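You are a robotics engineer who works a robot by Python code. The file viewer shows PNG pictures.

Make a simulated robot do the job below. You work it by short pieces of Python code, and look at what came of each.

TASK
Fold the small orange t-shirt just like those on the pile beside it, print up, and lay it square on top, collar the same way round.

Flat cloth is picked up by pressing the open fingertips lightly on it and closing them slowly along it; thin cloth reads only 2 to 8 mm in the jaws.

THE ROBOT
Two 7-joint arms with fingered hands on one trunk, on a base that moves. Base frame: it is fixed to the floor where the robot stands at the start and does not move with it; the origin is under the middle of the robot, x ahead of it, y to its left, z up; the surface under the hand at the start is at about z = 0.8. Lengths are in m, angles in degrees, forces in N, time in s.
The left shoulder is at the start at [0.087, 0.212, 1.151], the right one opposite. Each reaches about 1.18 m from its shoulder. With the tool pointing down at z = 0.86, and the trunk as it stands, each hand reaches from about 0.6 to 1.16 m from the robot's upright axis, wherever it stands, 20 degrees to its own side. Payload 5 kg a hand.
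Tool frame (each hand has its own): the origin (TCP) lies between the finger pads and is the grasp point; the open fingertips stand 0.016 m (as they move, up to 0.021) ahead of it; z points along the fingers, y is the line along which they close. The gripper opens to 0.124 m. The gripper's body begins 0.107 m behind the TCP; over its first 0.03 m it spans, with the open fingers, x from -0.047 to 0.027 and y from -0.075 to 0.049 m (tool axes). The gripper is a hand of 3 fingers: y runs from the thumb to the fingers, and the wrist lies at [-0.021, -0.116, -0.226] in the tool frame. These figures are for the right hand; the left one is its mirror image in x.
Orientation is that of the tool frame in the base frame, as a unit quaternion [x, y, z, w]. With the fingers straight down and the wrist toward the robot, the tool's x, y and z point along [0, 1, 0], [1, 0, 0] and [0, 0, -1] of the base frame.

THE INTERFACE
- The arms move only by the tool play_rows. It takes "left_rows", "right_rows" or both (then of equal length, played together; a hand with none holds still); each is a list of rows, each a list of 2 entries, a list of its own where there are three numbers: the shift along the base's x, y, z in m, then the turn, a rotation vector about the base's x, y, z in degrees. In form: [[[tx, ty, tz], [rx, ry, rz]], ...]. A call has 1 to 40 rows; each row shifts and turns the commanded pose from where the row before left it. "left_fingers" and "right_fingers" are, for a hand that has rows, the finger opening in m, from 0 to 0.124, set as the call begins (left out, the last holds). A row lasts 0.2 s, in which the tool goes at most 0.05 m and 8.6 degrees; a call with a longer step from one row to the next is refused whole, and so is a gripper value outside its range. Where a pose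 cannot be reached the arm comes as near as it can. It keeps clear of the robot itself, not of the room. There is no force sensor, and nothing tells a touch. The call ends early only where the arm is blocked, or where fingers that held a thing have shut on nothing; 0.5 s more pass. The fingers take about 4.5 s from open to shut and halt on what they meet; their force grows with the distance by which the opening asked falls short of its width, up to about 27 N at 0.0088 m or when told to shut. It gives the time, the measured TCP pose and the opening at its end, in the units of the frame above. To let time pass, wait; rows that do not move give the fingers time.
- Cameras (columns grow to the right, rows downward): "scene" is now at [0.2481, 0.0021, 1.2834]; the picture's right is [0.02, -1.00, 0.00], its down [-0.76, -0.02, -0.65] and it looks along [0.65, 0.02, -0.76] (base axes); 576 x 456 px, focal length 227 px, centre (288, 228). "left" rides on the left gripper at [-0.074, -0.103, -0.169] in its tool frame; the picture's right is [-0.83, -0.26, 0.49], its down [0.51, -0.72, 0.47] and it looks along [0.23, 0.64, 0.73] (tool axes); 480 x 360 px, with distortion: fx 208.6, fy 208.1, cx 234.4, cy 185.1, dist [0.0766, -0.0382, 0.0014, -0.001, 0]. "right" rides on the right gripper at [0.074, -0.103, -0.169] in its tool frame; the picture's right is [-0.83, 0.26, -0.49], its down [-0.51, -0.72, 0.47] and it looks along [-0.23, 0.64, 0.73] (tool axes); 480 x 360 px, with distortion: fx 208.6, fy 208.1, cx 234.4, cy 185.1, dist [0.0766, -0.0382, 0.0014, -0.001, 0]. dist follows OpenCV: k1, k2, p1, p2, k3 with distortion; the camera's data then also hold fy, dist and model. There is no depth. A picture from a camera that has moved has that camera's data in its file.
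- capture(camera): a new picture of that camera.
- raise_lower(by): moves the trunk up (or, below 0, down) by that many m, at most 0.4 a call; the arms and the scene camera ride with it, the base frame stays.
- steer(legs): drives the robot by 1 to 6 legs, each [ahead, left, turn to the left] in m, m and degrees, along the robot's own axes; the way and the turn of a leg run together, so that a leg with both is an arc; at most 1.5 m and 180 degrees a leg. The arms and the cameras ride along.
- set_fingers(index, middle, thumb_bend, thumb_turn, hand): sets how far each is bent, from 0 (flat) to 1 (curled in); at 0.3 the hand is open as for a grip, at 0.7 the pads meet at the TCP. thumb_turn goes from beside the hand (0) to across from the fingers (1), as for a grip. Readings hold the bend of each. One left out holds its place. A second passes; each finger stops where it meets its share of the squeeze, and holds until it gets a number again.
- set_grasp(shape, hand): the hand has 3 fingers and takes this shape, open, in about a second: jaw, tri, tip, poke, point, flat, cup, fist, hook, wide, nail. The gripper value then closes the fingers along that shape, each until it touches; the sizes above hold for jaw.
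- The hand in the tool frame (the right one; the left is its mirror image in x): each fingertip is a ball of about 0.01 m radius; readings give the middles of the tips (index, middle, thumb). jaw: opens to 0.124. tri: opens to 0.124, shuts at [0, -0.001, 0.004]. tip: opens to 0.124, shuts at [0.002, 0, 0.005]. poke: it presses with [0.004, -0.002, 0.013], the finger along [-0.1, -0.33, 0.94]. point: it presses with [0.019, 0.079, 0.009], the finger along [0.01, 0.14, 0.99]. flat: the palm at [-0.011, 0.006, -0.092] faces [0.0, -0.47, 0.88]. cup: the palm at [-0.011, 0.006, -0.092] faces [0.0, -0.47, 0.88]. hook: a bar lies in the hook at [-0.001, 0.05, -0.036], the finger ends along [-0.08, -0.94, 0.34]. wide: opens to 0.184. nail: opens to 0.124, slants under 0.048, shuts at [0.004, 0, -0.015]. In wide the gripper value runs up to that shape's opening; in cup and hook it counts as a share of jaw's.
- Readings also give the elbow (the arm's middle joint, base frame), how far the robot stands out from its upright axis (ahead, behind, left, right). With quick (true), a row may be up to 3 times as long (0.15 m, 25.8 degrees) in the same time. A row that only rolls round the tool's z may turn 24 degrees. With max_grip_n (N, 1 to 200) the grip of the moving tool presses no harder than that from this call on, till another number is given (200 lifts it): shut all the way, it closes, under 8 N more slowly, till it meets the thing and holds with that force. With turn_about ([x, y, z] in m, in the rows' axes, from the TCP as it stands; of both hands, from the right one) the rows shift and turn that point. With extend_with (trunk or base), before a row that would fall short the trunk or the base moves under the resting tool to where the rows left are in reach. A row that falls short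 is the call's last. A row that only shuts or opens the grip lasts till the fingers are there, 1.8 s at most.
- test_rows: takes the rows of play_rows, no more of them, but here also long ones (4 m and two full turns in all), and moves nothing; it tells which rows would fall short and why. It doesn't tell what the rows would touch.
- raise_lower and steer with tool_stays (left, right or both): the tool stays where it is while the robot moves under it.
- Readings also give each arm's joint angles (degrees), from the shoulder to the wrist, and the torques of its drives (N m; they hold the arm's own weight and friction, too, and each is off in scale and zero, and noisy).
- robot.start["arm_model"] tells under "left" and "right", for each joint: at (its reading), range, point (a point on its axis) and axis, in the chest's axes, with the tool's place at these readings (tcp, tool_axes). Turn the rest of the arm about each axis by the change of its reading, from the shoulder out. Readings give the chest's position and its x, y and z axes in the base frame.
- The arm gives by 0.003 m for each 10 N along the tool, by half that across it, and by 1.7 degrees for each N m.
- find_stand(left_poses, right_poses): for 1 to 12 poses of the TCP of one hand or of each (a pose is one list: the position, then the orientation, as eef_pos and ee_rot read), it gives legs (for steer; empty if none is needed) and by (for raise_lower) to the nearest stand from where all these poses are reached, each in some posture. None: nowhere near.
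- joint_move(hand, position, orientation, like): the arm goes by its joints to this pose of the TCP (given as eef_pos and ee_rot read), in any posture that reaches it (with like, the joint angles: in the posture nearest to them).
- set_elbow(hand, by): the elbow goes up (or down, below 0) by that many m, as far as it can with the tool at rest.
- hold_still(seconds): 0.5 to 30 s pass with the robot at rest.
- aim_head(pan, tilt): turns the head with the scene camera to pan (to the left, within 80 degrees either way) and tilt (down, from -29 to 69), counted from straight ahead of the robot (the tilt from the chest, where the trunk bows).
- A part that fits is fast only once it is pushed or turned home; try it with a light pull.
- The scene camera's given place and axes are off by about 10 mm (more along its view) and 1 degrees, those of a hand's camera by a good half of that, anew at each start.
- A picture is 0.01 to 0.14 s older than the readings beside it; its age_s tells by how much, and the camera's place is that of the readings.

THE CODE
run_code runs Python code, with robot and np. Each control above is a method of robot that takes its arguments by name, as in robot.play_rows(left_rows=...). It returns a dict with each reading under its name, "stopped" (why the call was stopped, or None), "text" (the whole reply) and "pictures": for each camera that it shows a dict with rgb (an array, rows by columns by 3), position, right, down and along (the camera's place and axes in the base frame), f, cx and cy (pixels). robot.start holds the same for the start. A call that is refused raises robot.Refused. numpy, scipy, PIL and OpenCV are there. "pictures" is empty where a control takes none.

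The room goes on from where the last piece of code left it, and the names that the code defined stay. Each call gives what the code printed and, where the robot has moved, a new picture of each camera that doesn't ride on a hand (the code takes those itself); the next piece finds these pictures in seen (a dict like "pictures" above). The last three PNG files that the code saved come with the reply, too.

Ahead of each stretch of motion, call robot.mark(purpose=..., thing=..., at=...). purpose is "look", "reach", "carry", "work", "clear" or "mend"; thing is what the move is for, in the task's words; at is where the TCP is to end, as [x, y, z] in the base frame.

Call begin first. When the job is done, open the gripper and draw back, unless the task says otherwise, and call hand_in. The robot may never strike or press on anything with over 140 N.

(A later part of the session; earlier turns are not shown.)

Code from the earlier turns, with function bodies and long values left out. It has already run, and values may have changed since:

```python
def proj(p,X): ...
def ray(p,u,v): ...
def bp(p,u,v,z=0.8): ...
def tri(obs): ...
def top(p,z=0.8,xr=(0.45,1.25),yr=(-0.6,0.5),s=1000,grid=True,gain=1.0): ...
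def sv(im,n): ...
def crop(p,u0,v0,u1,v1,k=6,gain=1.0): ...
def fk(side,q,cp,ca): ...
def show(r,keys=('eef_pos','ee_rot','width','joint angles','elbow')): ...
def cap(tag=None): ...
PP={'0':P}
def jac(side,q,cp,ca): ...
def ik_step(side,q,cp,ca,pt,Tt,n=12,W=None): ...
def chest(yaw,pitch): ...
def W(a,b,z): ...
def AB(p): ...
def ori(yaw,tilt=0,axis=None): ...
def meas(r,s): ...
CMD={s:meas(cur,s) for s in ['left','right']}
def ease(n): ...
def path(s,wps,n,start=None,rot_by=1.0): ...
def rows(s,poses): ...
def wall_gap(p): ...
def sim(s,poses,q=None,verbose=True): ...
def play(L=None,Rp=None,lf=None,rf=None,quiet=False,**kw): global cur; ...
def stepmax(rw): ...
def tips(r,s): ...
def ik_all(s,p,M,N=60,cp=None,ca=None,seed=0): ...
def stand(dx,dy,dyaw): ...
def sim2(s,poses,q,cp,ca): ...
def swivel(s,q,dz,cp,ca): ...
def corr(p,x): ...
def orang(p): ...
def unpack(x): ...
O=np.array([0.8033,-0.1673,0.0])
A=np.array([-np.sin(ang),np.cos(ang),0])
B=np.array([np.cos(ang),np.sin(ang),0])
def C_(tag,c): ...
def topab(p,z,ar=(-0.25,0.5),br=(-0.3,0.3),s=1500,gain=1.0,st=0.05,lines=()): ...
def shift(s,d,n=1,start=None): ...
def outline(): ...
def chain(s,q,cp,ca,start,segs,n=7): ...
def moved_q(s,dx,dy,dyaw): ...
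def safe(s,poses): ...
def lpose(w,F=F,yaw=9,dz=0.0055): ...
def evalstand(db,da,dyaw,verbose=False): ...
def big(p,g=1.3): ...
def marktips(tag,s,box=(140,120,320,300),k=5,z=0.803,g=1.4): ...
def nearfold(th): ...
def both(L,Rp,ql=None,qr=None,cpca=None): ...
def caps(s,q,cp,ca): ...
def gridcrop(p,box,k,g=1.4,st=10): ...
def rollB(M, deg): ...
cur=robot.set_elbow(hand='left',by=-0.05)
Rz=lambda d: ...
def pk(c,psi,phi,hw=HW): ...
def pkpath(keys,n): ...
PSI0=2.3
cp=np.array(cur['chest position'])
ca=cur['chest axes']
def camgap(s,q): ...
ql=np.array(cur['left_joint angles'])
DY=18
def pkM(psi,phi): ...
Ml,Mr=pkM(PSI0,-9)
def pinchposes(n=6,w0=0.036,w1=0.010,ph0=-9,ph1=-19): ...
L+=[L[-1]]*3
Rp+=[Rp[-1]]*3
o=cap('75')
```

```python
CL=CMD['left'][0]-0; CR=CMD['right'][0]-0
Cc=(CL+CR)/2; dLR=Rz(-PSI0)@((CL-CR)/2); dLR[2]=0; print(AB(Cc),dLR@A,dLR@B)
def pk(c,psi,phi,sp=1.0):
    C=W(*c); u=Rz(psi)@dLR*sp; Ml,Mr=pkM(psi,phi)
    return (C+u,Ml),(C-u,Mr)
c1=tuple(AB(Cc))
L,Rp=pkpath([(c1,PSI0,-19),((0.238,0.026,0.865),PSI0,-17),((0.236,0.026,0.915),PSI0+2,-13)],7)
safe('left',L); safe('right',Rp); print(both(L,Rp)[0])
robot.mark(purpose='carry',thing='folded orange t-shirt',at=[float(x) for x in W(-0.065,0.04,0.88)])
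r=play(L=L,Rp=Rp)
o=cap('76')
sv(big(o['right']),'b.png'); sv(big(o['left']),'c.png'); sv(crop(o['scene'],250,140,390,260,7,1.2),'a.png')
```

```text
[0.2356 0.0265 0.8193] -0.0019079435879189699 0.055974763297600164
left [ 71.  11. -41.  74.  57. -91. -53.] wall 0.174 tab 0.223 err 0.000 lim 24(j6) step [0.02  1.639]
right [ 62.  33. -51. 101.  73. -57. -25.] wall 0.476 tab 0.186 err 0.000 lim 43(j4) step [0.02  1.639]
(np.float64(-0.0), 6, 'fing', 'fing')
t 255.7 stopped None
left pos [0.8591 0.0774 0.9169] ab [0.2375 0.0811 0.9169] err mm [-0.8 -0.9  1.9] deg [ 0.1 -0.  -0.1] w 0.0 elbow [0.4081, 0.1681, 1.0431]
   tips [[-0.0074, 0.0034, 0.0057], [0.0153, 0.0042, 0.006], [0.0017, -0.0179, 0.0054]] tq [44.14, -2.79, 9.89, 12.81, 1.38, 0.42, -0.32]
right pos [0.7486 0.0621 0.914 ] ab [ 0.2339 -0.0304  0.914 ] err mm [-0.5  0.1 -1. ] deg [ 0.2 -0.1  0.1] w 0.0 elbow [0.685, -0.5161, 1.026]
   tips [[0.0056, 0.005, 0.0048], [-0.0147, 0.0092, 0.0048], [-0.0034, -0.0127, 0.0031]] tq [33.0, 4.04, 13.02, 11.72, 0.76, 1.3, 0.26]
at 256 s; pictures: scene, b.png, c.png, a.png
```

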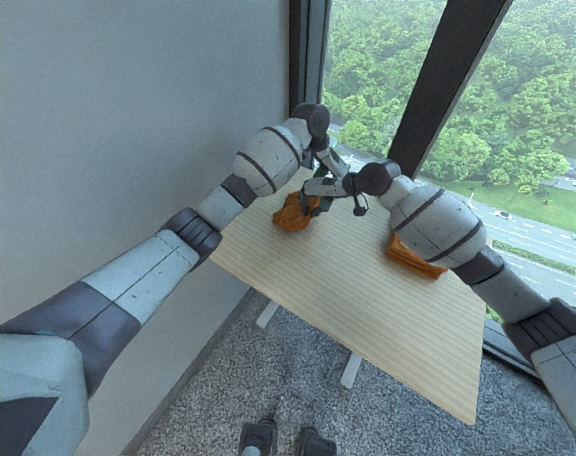

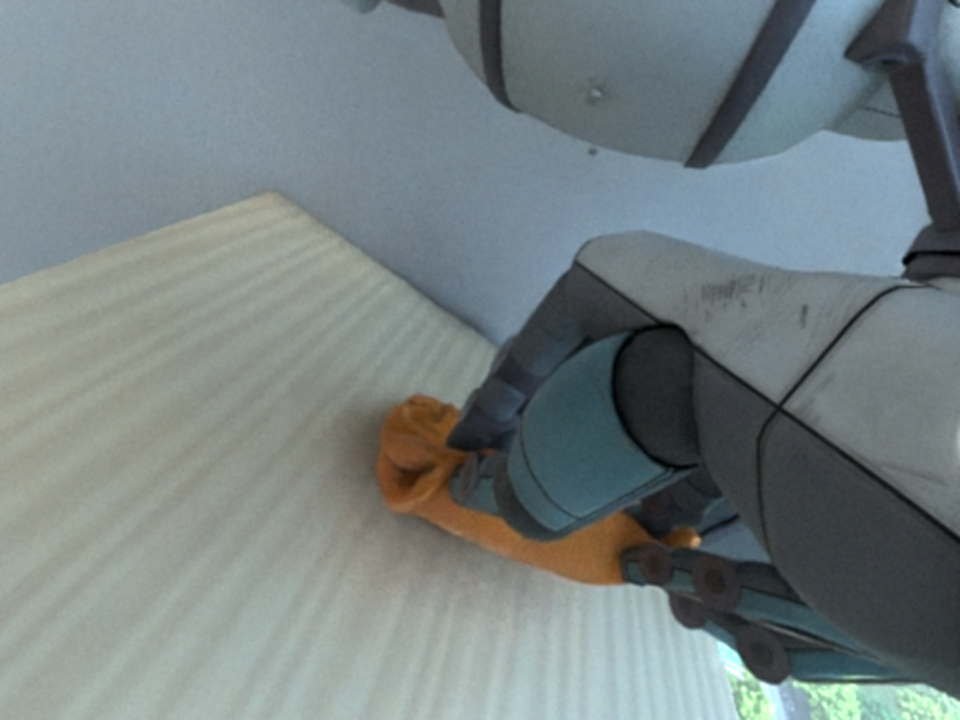

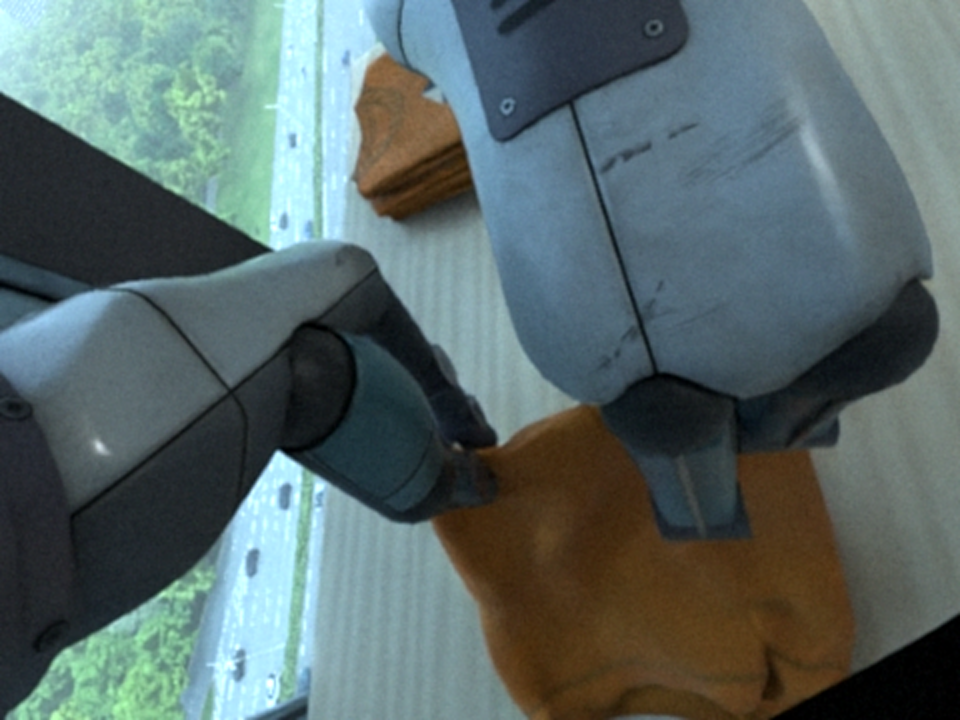

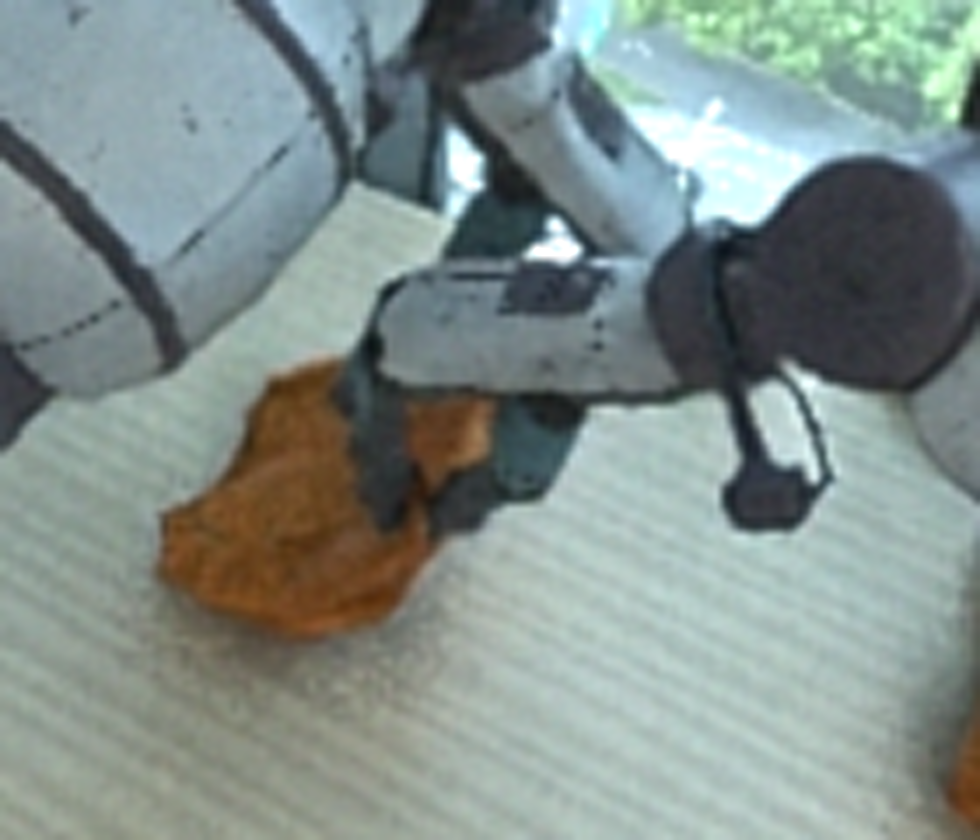

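```python
def pkpath(keys,n):
    from scipy.interpolate import PchipInterpolator
    K=np.array([list(k[0])+[k[1],k[2],k[3] if len(k)>3 else 1.0] for k in keys],float)
    dd=np.maximum(np.linalg.norm(np.diff(K[:,:3],axis=0),axis=1),0.004*np.linalg.norm(np.diff(K[:,3:5],axis=0),axis=1))
    u=np.r_[0,np.cumsum(dd)]/dd.sum(); f=PchipInterpolator(u,K)
    out=[pk(v[:3],v[3],v[4],v[5]) for v in f(np.clip(ease(n),0,1))]
    return [x[0] for x in out],[x[1] for x in out]
cp=np.array(cur['chest position']); ca=cur['chest axes']
k0=((0.236,0.026,0.915),PSI0+2,-13,1.0)
kh=((-0.121,0.225,1.095),90,33,1.06)
keys=[k0,((0.225,0.03,1.0),10,-6,1.05),((0.19,0.05,1.06),24,4,1.06),((0.06,0.13,1.095),58,21,1.06),kh]
L,Rp=pkpath(keys,28)
ql=np.array(cur['left_joint angles']); qr=np.array(cur['right_joint angles'])
for i in range(0,28,4):
    a=sim2('left',L[i:i+4],ql,cp,ca); b=sim2('right',Rp[i:i+4],qr,cp,ca); c_=both(L[i:i+4],Rp[i:i+4],ql,qr)[0]; ql,qr=a[0],b[0]
    print(i,'L',np.round(ql),a[1],camgap('left',ql),'\n   R',np.round(qr),b[1],camgap('right',qr),c_[0],AB(fk('right',qr,cp,ca)[2][5]))
print(stepmax(rows('left',L)),stepmax(rows('right',Rp)))
L2,R2=pkpath([kh,((-0.121,0.255,1.05),90,36,1.06),((-0.121,0.16,0.985),90,42,1.06),((-0.121,0.04,0.88),90,46,1.06)],12)
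for dz in (0,0.04,0.08):
    q=swivel('left',ql,dz,cp,ca) if dz else ql
    print(dz,np.round(q),sim2('left',L2,q,cp,ca),both(L2,R2,q,qr)[0])
print(sim2('right',R2,qr,cp,ca))
t=robot.test_rows(left_rows=rows('left',L+L2),right_rows=rows('right',Rp+R2)); print(t['text'][:500])
```

```text
0 L [ 72.  11. -39.  75.  59. -93. -51.] wall 0.171 tab 0.243 err 0.000 lim 22(j6) (np.float64(0.092), np.float64(0.064)) 
   R [ 65.  33. -51. 102.  74. -61. -23.] wall 0.472 tab 0.227 err 0.000 lim 42(j4) (np.float64(0.026), np.float64(0.108)) 0.0 [0.0764 0.0048 1.1439]
4 L [ 73.  11. -33.  77.  62. -94. -42.] wall 0.169 tab 0.255 err 0.000 lim 21(j6) (np.float64(0.085), np.float64(0.072)) 
   R [ 73.  33. -51. 102.  80. -73. -25.] wall 0.463 tab 0.251 err 0.000 lim 41(j4) (np.float64(0.044), np.float64(0.102)) 0.004 [0.0857 0.0235 1.2333]
8 L [ 70.   8. -28.  85.  54. -85. -20.] wall 0.172 tab 0.241 err 0.000 lim 22(j6) (np.float64(0.05), np.float64(0.1)) 
   R [ 84.  35. -54.  95.  91. -94. -46.] wall 0.462 tab 0.314 err 0.000 lim 21(j6) (np.float64(0.089), np.float64(0.068)) 0.006 [0.0745 0.0802 1.3177]
12 L [ 64.   1. -29.  93.  29. -73.   6.] wall 0.206 tab 0.200 err 0.000 lim 24(j2) (np.float64(-0.002), np.float64(0.112)) 
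   R [  89.   41.  -57.   91.   91. -107.  -77.] wall 0.485 tab 0.378 err 0.000 lim 8(j6) (np.float64(0.109), np.float64(0.022)) 0.007 [0.0143 0.1314 1.347 ]
16 L [ 60.  -9. -34.  93.   1. -68.  26.] wall 0.283 tab 0.180 err 0.000 lim 14(j2) (np.float64(-0.038), np.float64(0.105)) 
   R [  91.   48.  -58.   89.   86. -109. -104.] wall 0.553 tab 0.412 err 0.000 lim 6(j6) (np.float64(0.1), np.float64(0.05)) 0.007 [-0.0635  0.1628  1.3484]
20 L [ 58. -18. -38.  87. -20. -67.  39.] wall 0.376 tab 0.180 err 0.000 lim 5(j2) (np.float64(-0.059), np.float64(0.094)) 
   R [  91.   53.  -59.   87.   82. -108. -123.] wall 0.631 tab 0.429 err 0.000 lim 6(j6) (np.float64(0.081), np.float64(0.077)) 0.007 [-0.1312  0.1867  1.3476]
24 L [ 59. -21. -40.  83. -27. -67.  45.] wall 0.391 tab 0.191 err 0.000 lim 2(j2) (np.float64(-0.067), np.float64(0.089)) 
   R [  91.   55.  -59.   86.   81. -107. -130.] wall 0.691 tab 0.439 err 0.000 lim 7(j6) (np.float64(0.071), np.float64(0.086)) 0.007 [-0.159   0.1973  1.3472]
(np.float64(0.02404636144126297), np.float64(7.07014241788)) (np.float64(0.03630211163857465), np.float64(7.070142417880004))
0 [ 59. -21. -40.  83. -27. -67.  45.] (array([ 27.72743868,  -4.26487719, -51.5509865 ,  99.34012377,
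       -55.9922087 , -48.01921123,  69.59015316]), 'wall 0.391 tab 0.094 err 0.000 lim 2(j2)') (np.float64(0.007), 11, 'fing', 'fing')
0.04 [ 70. -11. -54.  83. -15. -73.  60.] (array([ 43.56638682,   4.88574974, -68.77289935,  99.33722173,
       -48.73568223, -63.70263989,  84.08252625]), 'wall 0.302 tab 0.105 err 0.000 lim 11(j2)') (np.float64(0.007), 11, 'fing', 'fing')
0.08 [ 77.  -7. -63.  83.  -8. -75.  69.] (array([ 53.34475089,   7.67698203, -79.24493992,  99.33536469,
       -43.36303233, -71.55173463,  92.24766537]), 'wall 0.257 tab 0.129 err 0.000 lim 15(j2)') (np.float64(0.007), 11, 'fing', 'fing')
(array([  66.4843717 ,   68.3221837 ,  -66.68499625,  120.18230875,
         60.01212789,  -80.46860503, -105.73719369]), 'wall 0.708 tab 0.320 err 0.000 lim 8(j6)')
every row is in reach
left fingertips at the last pose, as now bent (base frame): [[0.859, -0.231, 0.882], [0.852, -0.208, 0.877], [0.842, -0.23, 0.865]]
right fingertips at the last pose, as now bent (base frame): [[0.859, -0.349, 0.871], [0.854, -0.328, 0.869], [0.869, -0.338, 0.886]]
at 259 s; pictures: scene
```

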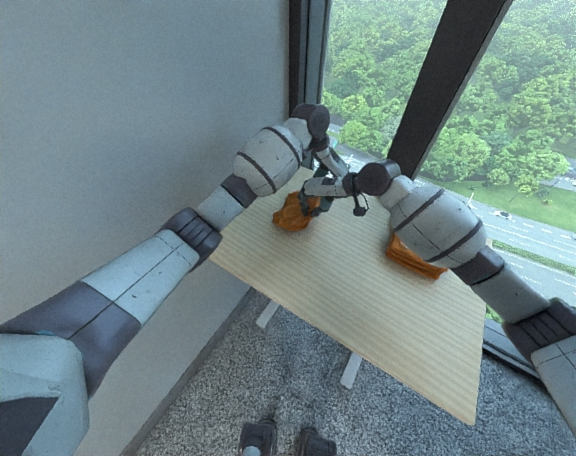

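```python
def evalcarry(keys,dzr=0,n=28,show_=False):
    L,Rp=pkpath(keys,n)
    ql=np.array(cur['left_joint angles']); qr=np.array(cur['right_joint angles'])
    if dzr: qr=swivel('right',qr,dzr,cp,ca)
    gl=gr=9; j6=0; j2=99; wl=9
    for l,r_ in zip(L,Rp):
        ql,t=sim2('left',[l],ql,cp,ca); qr,t2=sim2('right',[r_],qr,cp,ca)
        a=camgap('left',ql); b=camgap('right',qr)
        if a[0]>0.06: gl=min(gl,a[1])
        if b[0]>0.06: gr=min(gr,b[1])
        j6=max(j6,abs(qr[5]),abs(ql[5])); j2=min(j2,ql[1]); wl=min(wl,float(t.split()[1]))
    return 'gapL %.3f gapR %.3f j6 %.0f j2L %.0f wall %.3f'%(gl,gr,j6,j2,wl),np.round(ql),np.round(qr),np.round(stepmax(rows('right',Rp)),3)
for ph in [(-6,4,21,33),(0,22,42,45),(4,30,50,48)]:
  for dzr in (0,0.08,0.16):
    kh=((-0.121,0.215,1.085),90,ph[3],1.06)
    keys=[k0,((0.225,0.03,1.0),10,ph[0],1.05),((0.19,0.05,1.055),24,ph[1],1.06),((0.06,0.13,1.085),58,ph[2],1.06),kh]
    print(ph,dzr,evalcarry(keys,dzr))
```

```text
(-6, 4, 21, 33) 0 ('gapL 0.063 gapR 0.024 j6 109 j2L -21 wall 0.169', array([ 56., -21., -40.,  84., -28., -67.,  44.]), array([  90.,   56.,  -59.,   88.,   82., -107., -128.]), array([0.036, 6.967]))
(-6, 4, 21, 33) 0.08 ('gapL 0.063 gapR 0.040 j6 101 j2L -21 wall 0.169', array([ 56., -21., -40.,  84., -28., -67.,  44.]), array([ 100.,   58.,  -75.,   88.,   88., -100., -128.]), array([0.036, 6.967]))
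(-6, 4, 21, 33) 0.16 ('gapL 0.063 gapR 0.054 j6 94 j2L -21 wall 0.169', array([ 56., -21., -40.,  84., -28., -67.,  44.]), array([ 111.,   59.,  -91.,   88.,   94.,  -94., -128.]), array([0.036, 6.967]))
(0, 22, 42, 45) 0 ('gapL 0.064 gapR 0.026 j6 106 j2L -24 wall 0.166', array([ 47., -24., -36.,  87., -40., -51.,  46.]), array([  93.,   61.,  -67.,   97.,   77.,  -95., -124.]), array([0.04 , 8.123]))
(0, 22, 42, 45) 0.08 ('gapL 0.064 gapR 0.043 j6 97 j2L -24 wall 0.166', array([ 47., -24., -36.,  87., -40., -51.,  46.]), array([ 105.,   63.,  -83.,   97.,   82.,  -89., -123.]), array([0.04 , 8.123]))
(0, 22, 42, 45) 0.16 ('gapL 0.064 gapR 0.059 j6 93 j2L -24 wall 0.166', array([ 47., -24., -36.,  87., -40., -51.,  46.]), array([ 118.,   63., -101.,   97.,   87.,  -82., -122.]), array([0.04 , 8.123]))
(4, 30, 50, 48) 0 ('gapL 0.064 gapR 0.027 j6 108 j2L -24 wall 0.146', array([ 46., -24., -36.,  87., -43., -47.,  48.]), array([  95.,   63.,  -71.,  100.,   75.,  -92., -122.]), array([0.041, 8.502]))
(4, 30, 50, 48) 0.08 ('gapL 0.064 gapR 0.044 j6 99 j2L -24 wall 0.146', array([ 46., -24., -36.,  87., -43., -47.,  48.]), array([ 108.,   64.,  -88.,  100.,   80.,  -86., -121.]), array([0.041, 8.502]))
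(4, 30, 50, 48) 0.16 ('gapL 0.064 gapR 0.061 j6 92 j2L -24 wall 0.146', array([ 46., -24., -36.,  87., -43., -47.,  48.]), array([ 121.,   63., -105.,  100.,   85.,  -79., -120.]), array([0.041, 8.502]))
at 259 s; pictures: none, as the robot has not moved
```

```python
cur=robot.set_elbow(hand='right',by=0.15); show(cur)
for s in ['left','right']: print(s,np.round((meas(cur,s)[0]-CMD[s][0])*1000,1))
kh=((-0.121,0.205,1.092),90,37,1.06)
keys=[k0,((0.225,0.03,1.0),10,-3,1.05),((0.19,0.05,1.06),24,12,1.06),((0.06,0.125,1.092),58,30,1.06),kh]
L,Rp=pkpath(keys,30)
safe('left',L); safe('right',Rp); print(both(L,Rp)[0])
t=robot.test_rows(left_rows=rows('left',L),right_rows=rows('right',Rp)); print(t['text'][:100])
assert t['text'].startswith('every row')
r=play(L=L,Rp=Rp)
o=cap('77')
sv(big(o['right']),'b.png'); sv(big(o['left']),'c.png'); sv(crop(o['scene'],330,100,510,300,5,1.2),'a.png')
```

```text
t 263.1 stopped None
left [[0.8591, 0.0775, 0.9165], [0.964, 0.241, 0.009, -0.115], 0.0, [70.4, 11.4, -40.6, 74.3, 57.0, -91.4, -52.7], [0.4072, 0.168, 1.043]]
right [[0.7485, 0.0625, 0.9136], [-0.09, 0.989, 0.114, -0.009], 0.0, [87.0, 41.1, -86.3, 100.9, 86.4, -33.9, -19.5], [0.7599, -0.5311, 1.175]]
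base [0.1652, -0.294, 29.0] chest [0.1891, -0.2767, 1.3235] [0.8271, 0.4582, -0.3255] out [0.85, 0.26, 0.38, 0.58] trunk [-0.503, 0.06]
left [-0.8 -0.8  1.5]
right [-0.6  0.5 -1.4]
left [ 51. -24. -37.  87. -33. -62.  41.] wall 0.169 tab 0.146 err 0.000 lim -1(j2) step [0.023 6.925]
right [ 112.   61.  -91.   93.   92.  -91. -125.] wall 0.433 tab 0.311 err 0.000 lim 23(j6) step [0.034 6.925]
(np.float64(0.0), 0, 'fing', 'fing')
every row is in reach
left fingertips at the last pose, as now bent (base frame): [[1.023, -0.214, 1
t 270.3 stopped None
left pos [ 1.015  -0.2074  1.0932] ab [-0.062   0.2063  1.0932] err mm [-0.6 -0.4  1.2] deg [ 0.2  0.3 -0.2] w 0.0 elbow [0.4921, 0.0529, 1.072]
   tips [[-0.0099, 0.0024, 0.0054], [0.0157, 0.006, 0.007], [0.0045, -0.0163, 0.0038]] tq [38.96, -10.75, 12.05, 11.47, -1.04, 0.81, -0.26]
right pos [ 1.0233 -0.3249  1.0894] ab [-0.1797  0.2023  1.0894] err mm [-0.7  0.5 -2.6] deg [ 0.1  0.  -0.1] w 0.0 elbow [0.7321, -0.677, 1.3301]
   tips [[0.0049, 0.0058, 0.0048], [-0.0149, 0.007, 0.0037], [-0.0023, -0.0128, 0.003]] tq [33.9, -1.37, 16.29, 1.74, -0.3, -0.45, 0.09]
at 271 s; pictures: scene, b.png, c.png, a.png
```

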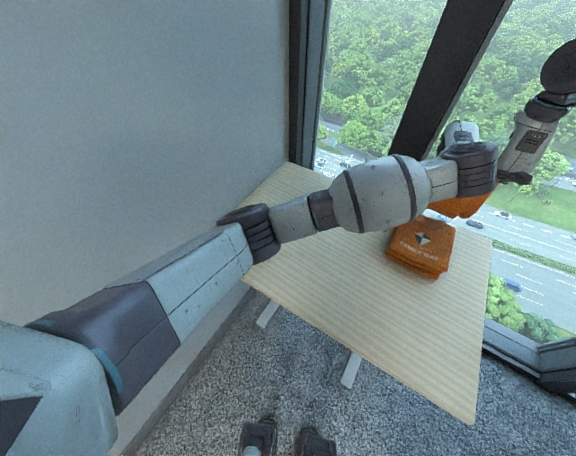

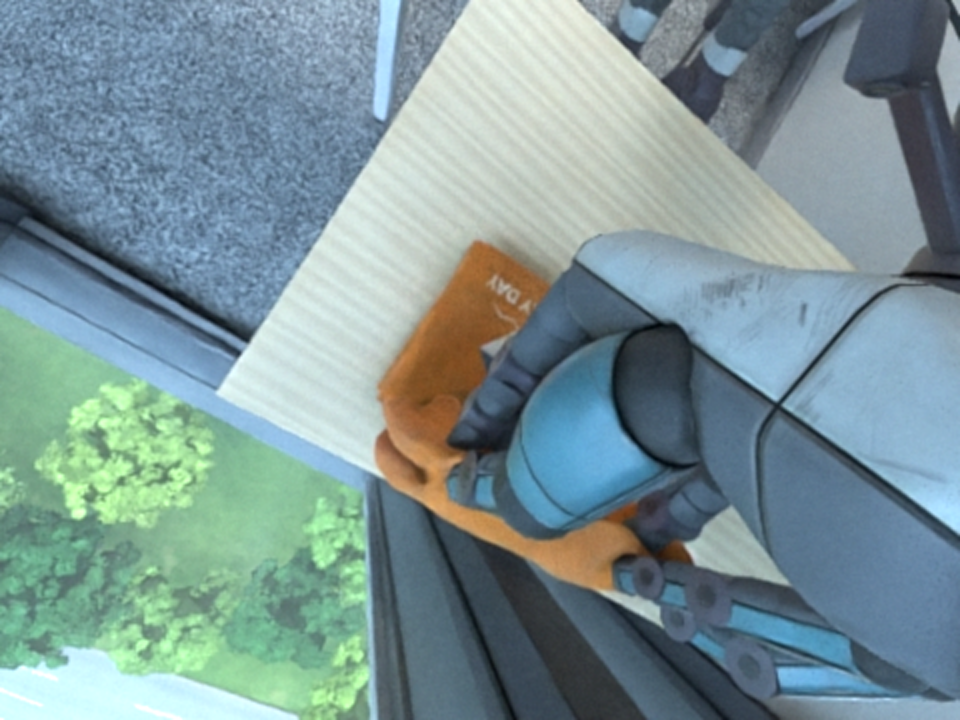

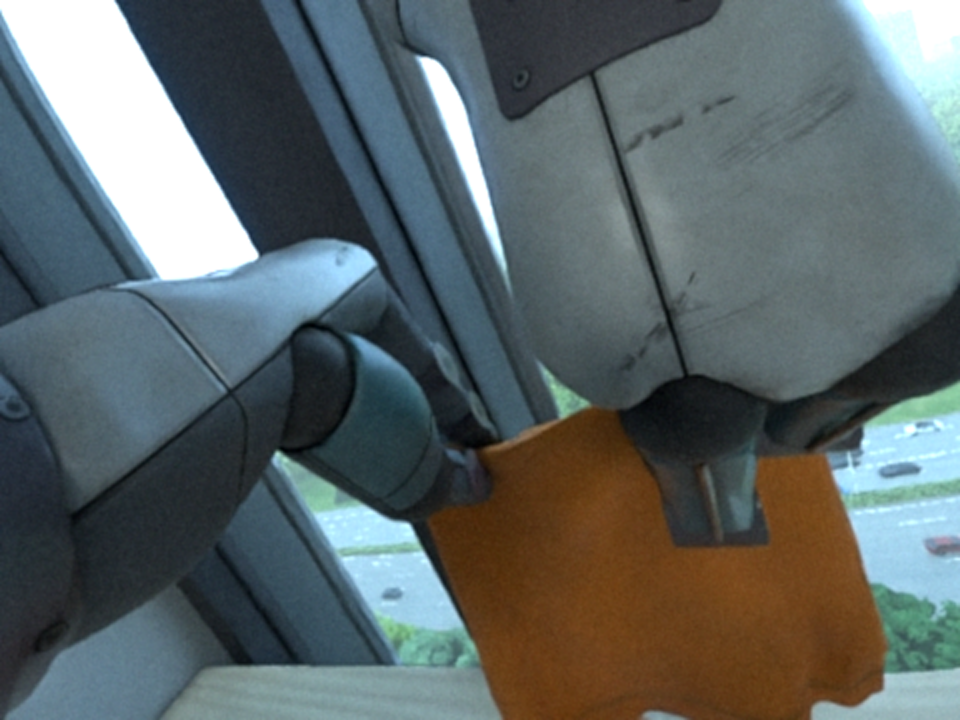

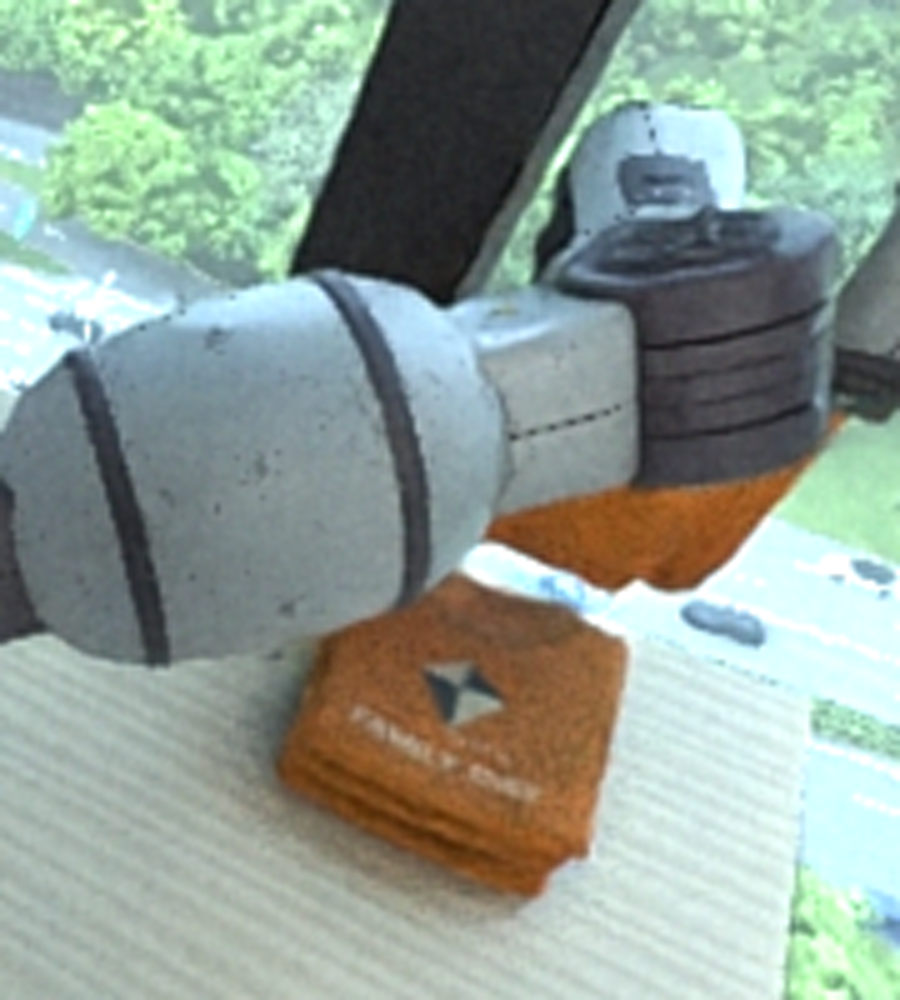

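```python
pr,pl,ps=C_('77','right'),C_('77','left'),C_('77','scene')
X,e=tri([(pl,441,346),(ps,470,217.6)]); print('hem right corner',AB(X),e)
X,e=tri([(pl,405,352),(ps,457.5,216)]); print('hem notch',AB(X),e)
def onb(p,u,v,b):
    d=ray(p,u,v); t=(b-(p['position']-O)@B)/(d@B); return AB(p['position']+t*d).round(3)
for uv in [(214,260),(230,300),(250,358),(415,230),(428,275),(442,320),(441,346),(325,356)]:
    print(uv,[onb(pl,*uv,b) for b in (0.19,0.21,0.23)])
for uv in [(188,228),(191,200),(225,198),(189,195),(238,120)]:
    print('R',uv,[AB(bp(pr,*uv,z)).round(3) for z in (0.852,0.9,0.95)])
sv(topab(pr,0.852,ar=(-0.3,0.05),br=(-0.05,0.33),s=2400),'a.png')
sv(topab(ps,0.852,ar=(-0.3,0.05),br=(-0.05,0.33),s=2400),'b.png')
sv(gridcrop(pr,(170,170,360,320),6,1.1),'c.png')
```

```text
hem right corner [-0.2081  0.2064  0.9345] [array([0.6, 0.2]), array([-0.1, -0.1])]
hem notch [-0.1792  0.2094  0.9214] [array([0.5, 0.3]), array([-0.1, -0.1])]
(214, 260) [array([-0.039,  0.19 ,  1.07 ]), array([-0.023,  0.21 ,  1.055]), array([-0.006,  0.23 ,  1.04 ])]
(230, 300) [array([-0.034,  0.19 ,  1.018]), array([-0.016,  0.21 ,  0.996]), array([0.001, 0.23 , 0.974])]
(250, 358) [array([-0.021,  0.19 ,  0.929]), array([-0.002,  0.21 ,  0.896]), array([0.018, 0.23 , 0.862])]
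(415, 230) [array([-0.202,  0.19 ,  1.072]), array([-0.207,  0.21 ,  1.057]), array([-0.212,  0.23 ,  1.042])]
(428, 275) [array([-0.204,  0.19 ,  1.033]), array([-0.209,  0.21 ,  1.013]), array([-0.214,  0.23 ,  0.993])]
(442, 320) [array([-0.207,  0.19 ,  0.988]), array([-0.212,  0.21 ,  0.963]), array([-0.218,  0.23 ,  0.937])]
(441, 346) [array([-0.204,  0.19 ,  0.959]), array([-0.209,  0.21 ,  0.929]), array([-0.214,  0.23 ,  0.9  ])]
(325, 356) [array([-0.109,  0.19 ,  0.941]), array([-0.101,  0.21 ,  0.909]), array([-0.094,  0.23 ,  0.877])]
R (188, 228) [array([-0.185,  0.274,  0.852]), array([-0.192,  0.264,  0.9  ]), array([-0.2  ,  0.253,  0.95 ])]
R (191, 200) [array([-0.209,  0.222,  0.852]), array([-0.214,  0.218,  0.9  ]), array([-0.219,  0.213,  0.95 ])]
R (225, 198) [array([-0.15 ,  0.184,  0.852]), array([-0.162,  0.184,  0.9  ]), array([-0.174,  0.184,  0.95 ])]
R (189, 195) [array([-0.218,  0.215,  0.852]), array([-0.222,  0.212,  0.9  ]), array([-0.226,  0.208,  0.95 ])]
R (238, 120) [array([-0.212,  0.029,  0.852]), array([-0.216,  0.046,  0.9  ]), array([-0.221,  0.064,  0.95 ])]
at 271 s; pictures: a.png, b.png, c.png
```

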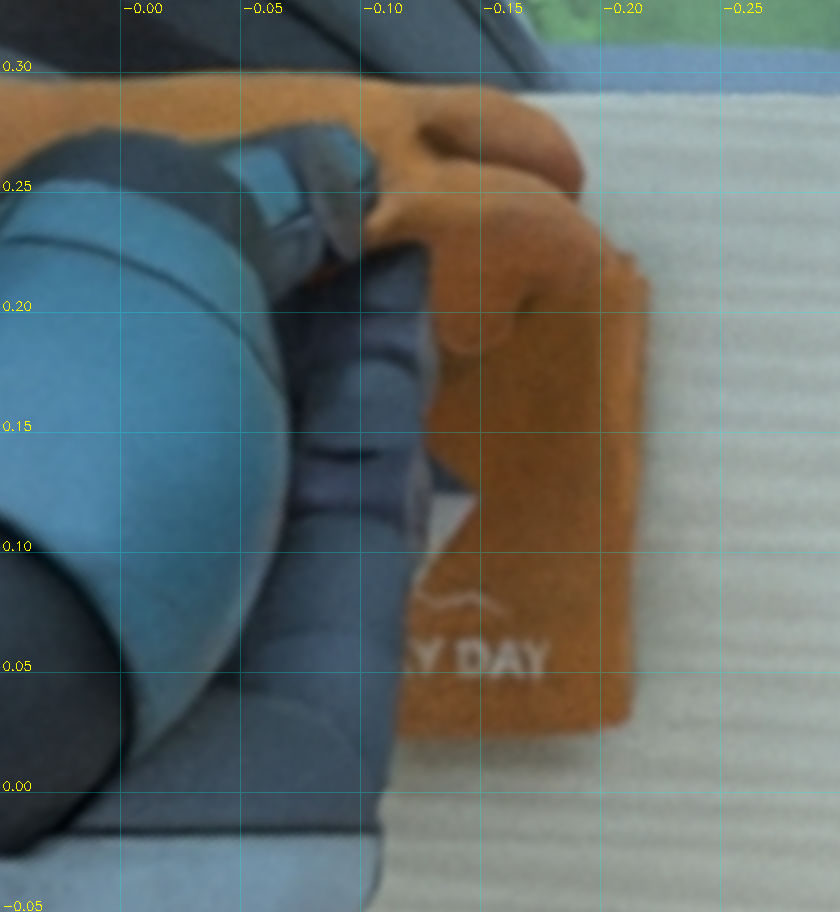

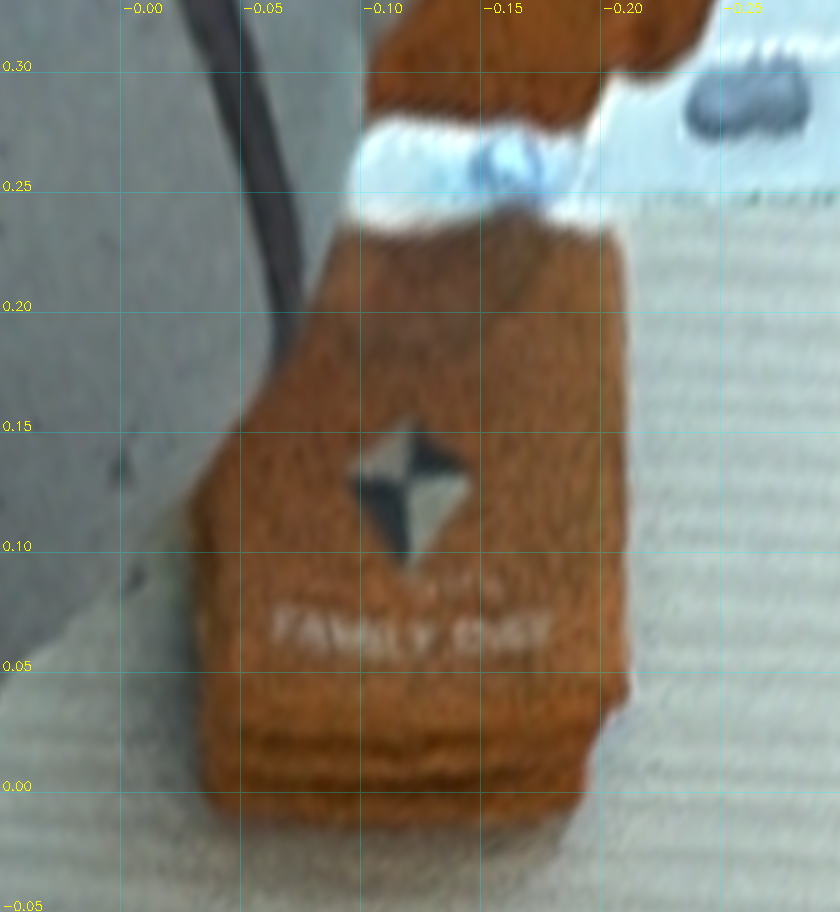

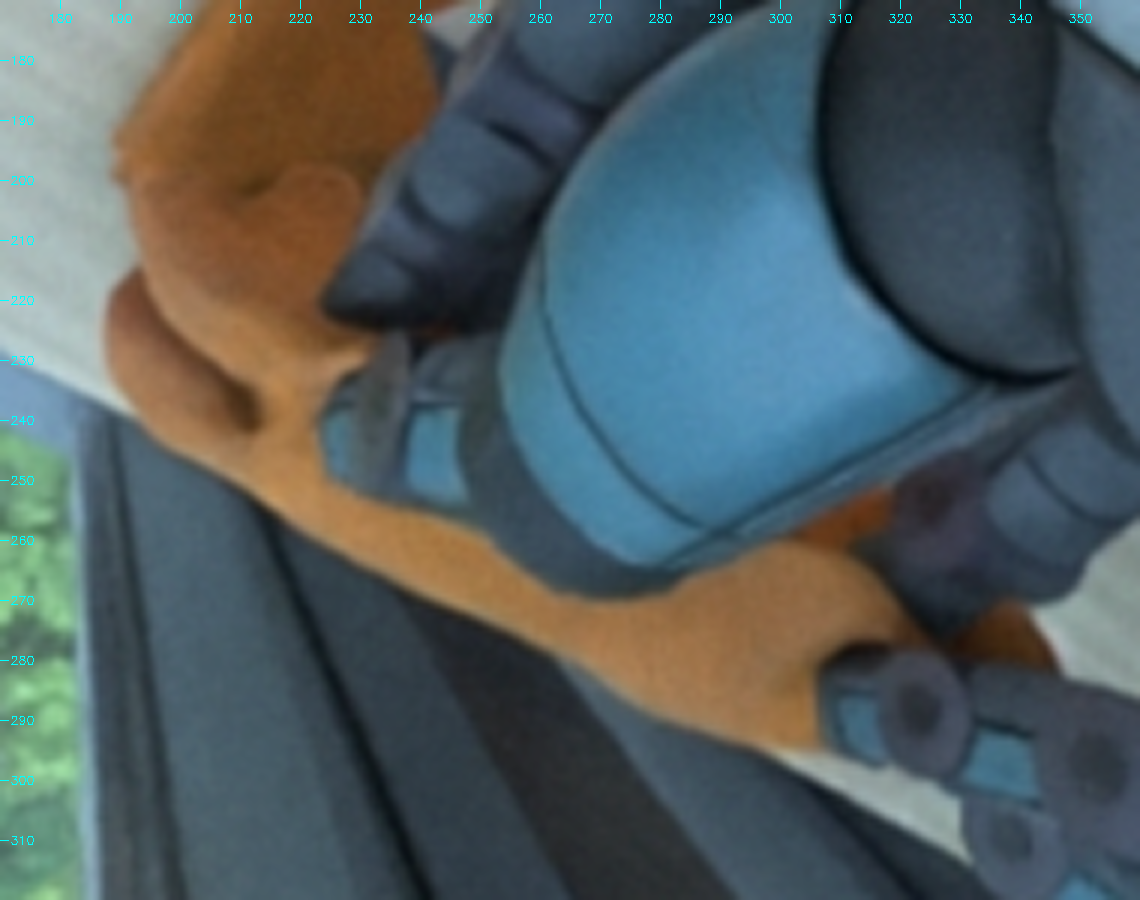

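```python
AC=-0.1225
keys=[kh,((AC,0.236,1.058),90,38,1.06),((AC,0.236,1.025),90,39,1.06),((AC,0.19,0.997),90,41,1.06),((AC,0.14,0.964),90,43,1.06),((AC,0.095,0.927),90,45,1.06),((AC,0.068,0.903),90,47,1.06)]
L,Rp=pkpath(keys,22)
cp=np.array(cur['chest position']); ca=cur['chest axes']; ql=np.array(cur['left_joint angles']); print(ql)
Lf,Rf=pkpath([keys[-1],((AC,0.036,0.875),90,50,1.06)],4)
for dz in (0,0.05,0.09):
    q=swivel('left',ql,dz,cp,ca) if dz else ql
    print(dz,np.round(q),sim2('left',L+Lf,q,cp,ca),both(L+Lf,Rp+Rf,q)[0])
robot.mark(purpose='carry',thing='folded orange t-shirt',at=[float(x) for x in Lf[-1][0]])
cur=robot.set_elbow(hand='left',by=0.08); show(cur)
safe('left',L+Lf); safe('right',Rp+Rf)
t=robot.test_rows(left_rows=rows('left',L+Lf),right_rows=rows('right',Rp+Rf)); print(t['text'][:100])
assert t['text'].startswith('every row')
r=play(L=L,Rp=Rp)
o=cap('78')
sv(big(o['right'],1.1),'b.png'); sv(big(o['left']),'c.png'); sv(crop(o['scene'],330,130,510,300,5,1.2),'a.png')
```

```text
[ 76.   -4.4 -66.7  87.4 -11.2 -75.   73.7]
0 [ 76.  -4. -67.  87. -11. -75.  74.] (array([ 54.24504222,   8.29983456, -82.77846579,  97.92905982,
       -48.09503988, -72.14103147,  98.24534993]), 'wall 0.251 tab 0.130 err 0.000 lim 17(j2)') (np.float64(0.007), 25, 'fing', 'fing')
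0.05 [ 84.  -2. -76.  87.  -5. -76.  83.] (array([ 63.9090634 ,   8.62701828, -93.29548837,  97.92709596,
       -41.69595908, -79.4179203 , 105.76670424]), 'wall 0.226 tab 0.131 err 0.000 lim 20(j2)') (np.float64(0.007), 25, 'fing', 'fing')
0.09 [ 89.  -1. -82.  87.  -0. -77.  89.] (array([ 70.04479954,   7.91900636, -99.97855222,  97.92578837,
       -37.192132  , -83.60039813, 110.90444292]), 'wall 0.219 tab 0.131 err 0.000 lim 20(j2)') (np.float64(0.007), 25, 'fing', 'fing')
t 272.0 stopped None
left [[1.0157, -0.2084, 1.0937], [0.518, 0.794, 0.201, 0.245], 0.0, [88.6, -0.9, -80.8, 87.5, -1.3, -76.7, 88.0], [0.5171, 0.0981, 1.1552]]
right [[1.0236, -0.3248, 1.0898], [0.704, -0.635, 0.212, -0.236], 0.0, [112.2, 61.1, -91.4, 93.1, 91.6, -91.1, -125.0], [0.733, -0.677, 1.33]]
base [0.1652, -0.294, 29.0] chest [0.1898, -0.2767, 1.323] [0.8265, 0.458, -0.3273] out [0.82, 0.26, 0.28, 0.69] trunk [-0.503, 0.06]
left [ 69.   8. -99.  98. -38. -83. 110.] wall 0.219 tab 0.131 err 0.000 lim 20(j2) step [0.023 1.031]
right [  95.   70. -102.  122.   58.  -69.  -96.] wall 0.708 tab 0.309 err 0.000 lim 22(j4) step [0.023 1.031]
every row is in reach
left fingertips at the last pose, as now bent (base frame): [[0.855, -0.235, 0
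t 277.0 stopped None
left pos [ 0.879  -0.2244  0.9043] ab [-0.0647  0.0693  0.9043] err mm [-0.5 -1.6  1.3] deg [ 0.3  0.4 -0. ] w 0.0 elbow [0.4328, 0.1228, 1.0352]
   tips [[-0.0079, 0.0042, 0.0051], [0.0164, 0.0059, 0.0068], [0.0037, -0.0155, 0.0034]] tq [33.58, -7.09, 13.79, 8.43, -1.24, -0.29, -0.06]
right pos [ 0.8874 -0.3405  0.9007] ab [-0.181   0.0655  0.9007] err mm [-0.5  0.7 -2.3] deg [-0.   0.1  0.2] w 0.0 elbow [0.692, -0.738, 1.27]
   tips [[0.0049, 0.0058, 0.0048], [-0.0149, 0.007, 0.0037], [-0.0023, -0.0128, 0.003]] tq [25.39, 5.04, 14.1, 4.41, -0.22, -0.38, -0.03]
at 277 s; pictures: scene, b.png, c.png, a.png
```

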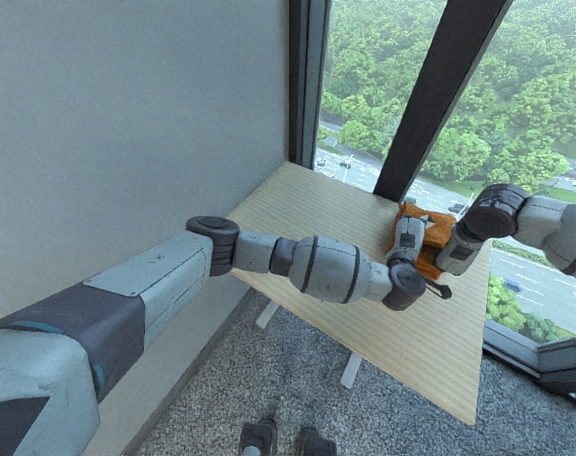

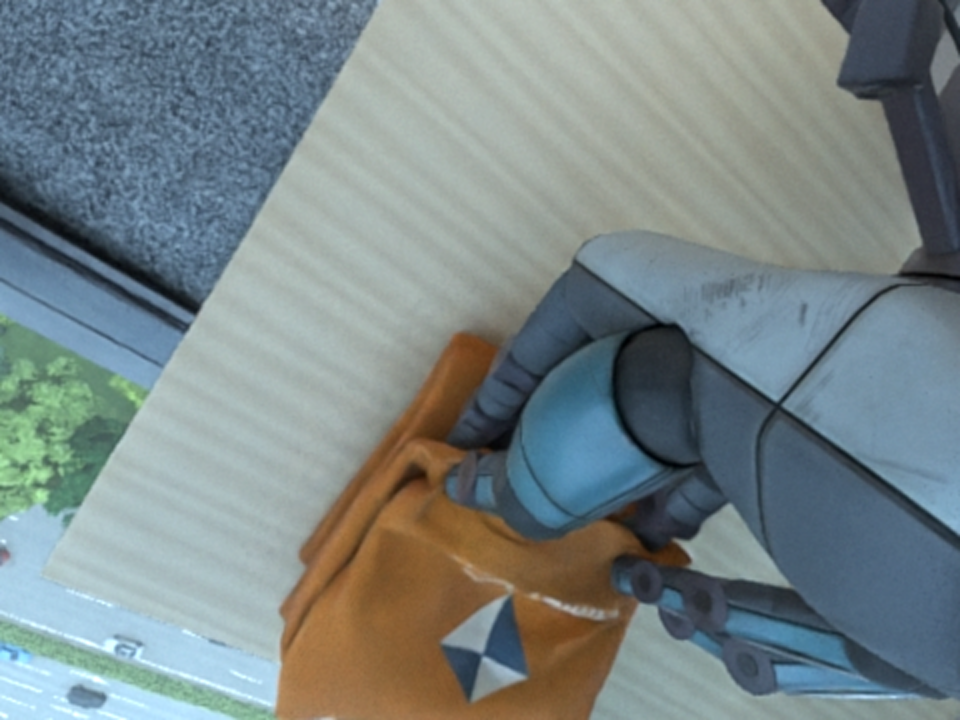

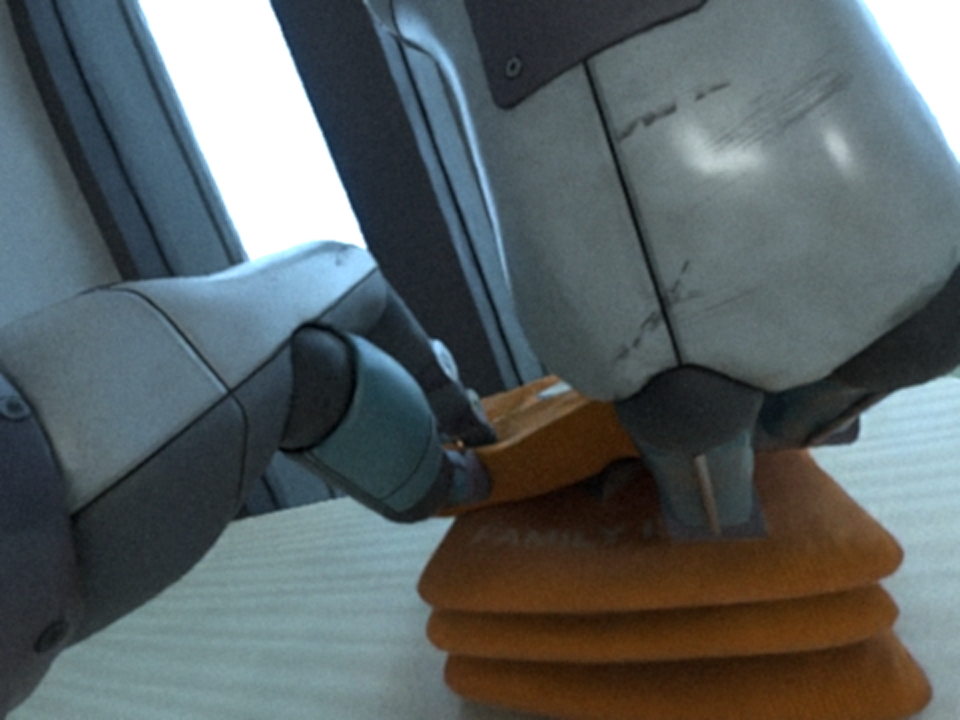

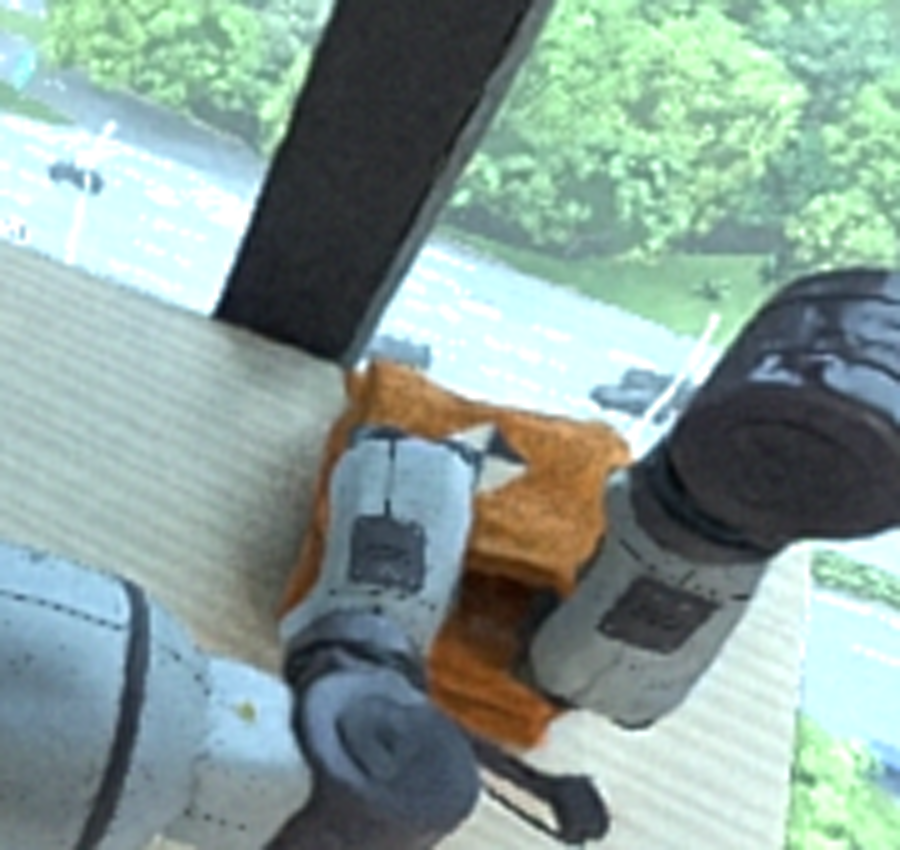

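```python
pr,pl,ps=C_('78','right'),C_('78','left'),C_('78','scene')
print(AB(pr['position']),AB(pl['position']))
sv(np.hstack([topab(pr,z,ar=(-0.26,0.02),br=(-0.02,0.30),s=2000,gain=1.2) for z in (0.852,0.885)]),'a.png')
sv(np.hstack([topab(ps,z,ar=(-0.26,0.02),br=(-0.02,0.33),s=2000,gain=1.2) for z in (0.852,0.885)]),'b.png')
# kite corners
for nm,a_,b_ in [('kite top',(236,350),(429,215)),('kite right',(221,322),(435.5,223.5)),('kite bottom',(256,297),(425.5,228.5))]:
    X,e=tri([(pr,*a_),(ps,*b_)]); print(nm,AB(X),e)
for uv in [(208,296),(452,280)]: print([onb(pl,*uv,b) for b in (0.025,0.035)])
sv(gridcrop(pr,(130,150,360,360),5,1.2),'c.png')
```

```text
[-0.2547  0.0129  1.0884] [-0.1671 -0.1103  0.9624]
kite top [-0.1057  0.1839  0.9016] [array([-0.2,  2.6]), array([-0.2,  0.6])]
kite right [-0.1338  0.1685  0.8921] [array([-0.1,  1.9]), array([-0.1,  0.5])]
kite bottom [-0.112   0.1292  0.8895] [array([0.3, 3.8]), array([-0.1,  1.1])]
[array([-0.046,  0.025,  0.863]), array([-0.038,  0.035,  0.856])]
[array([-0.207,  0.025,  0.864]), array([-0.21 ,  0.035,  0.857])]
at 277 s; pictures: a.png, b.png, c.png
```

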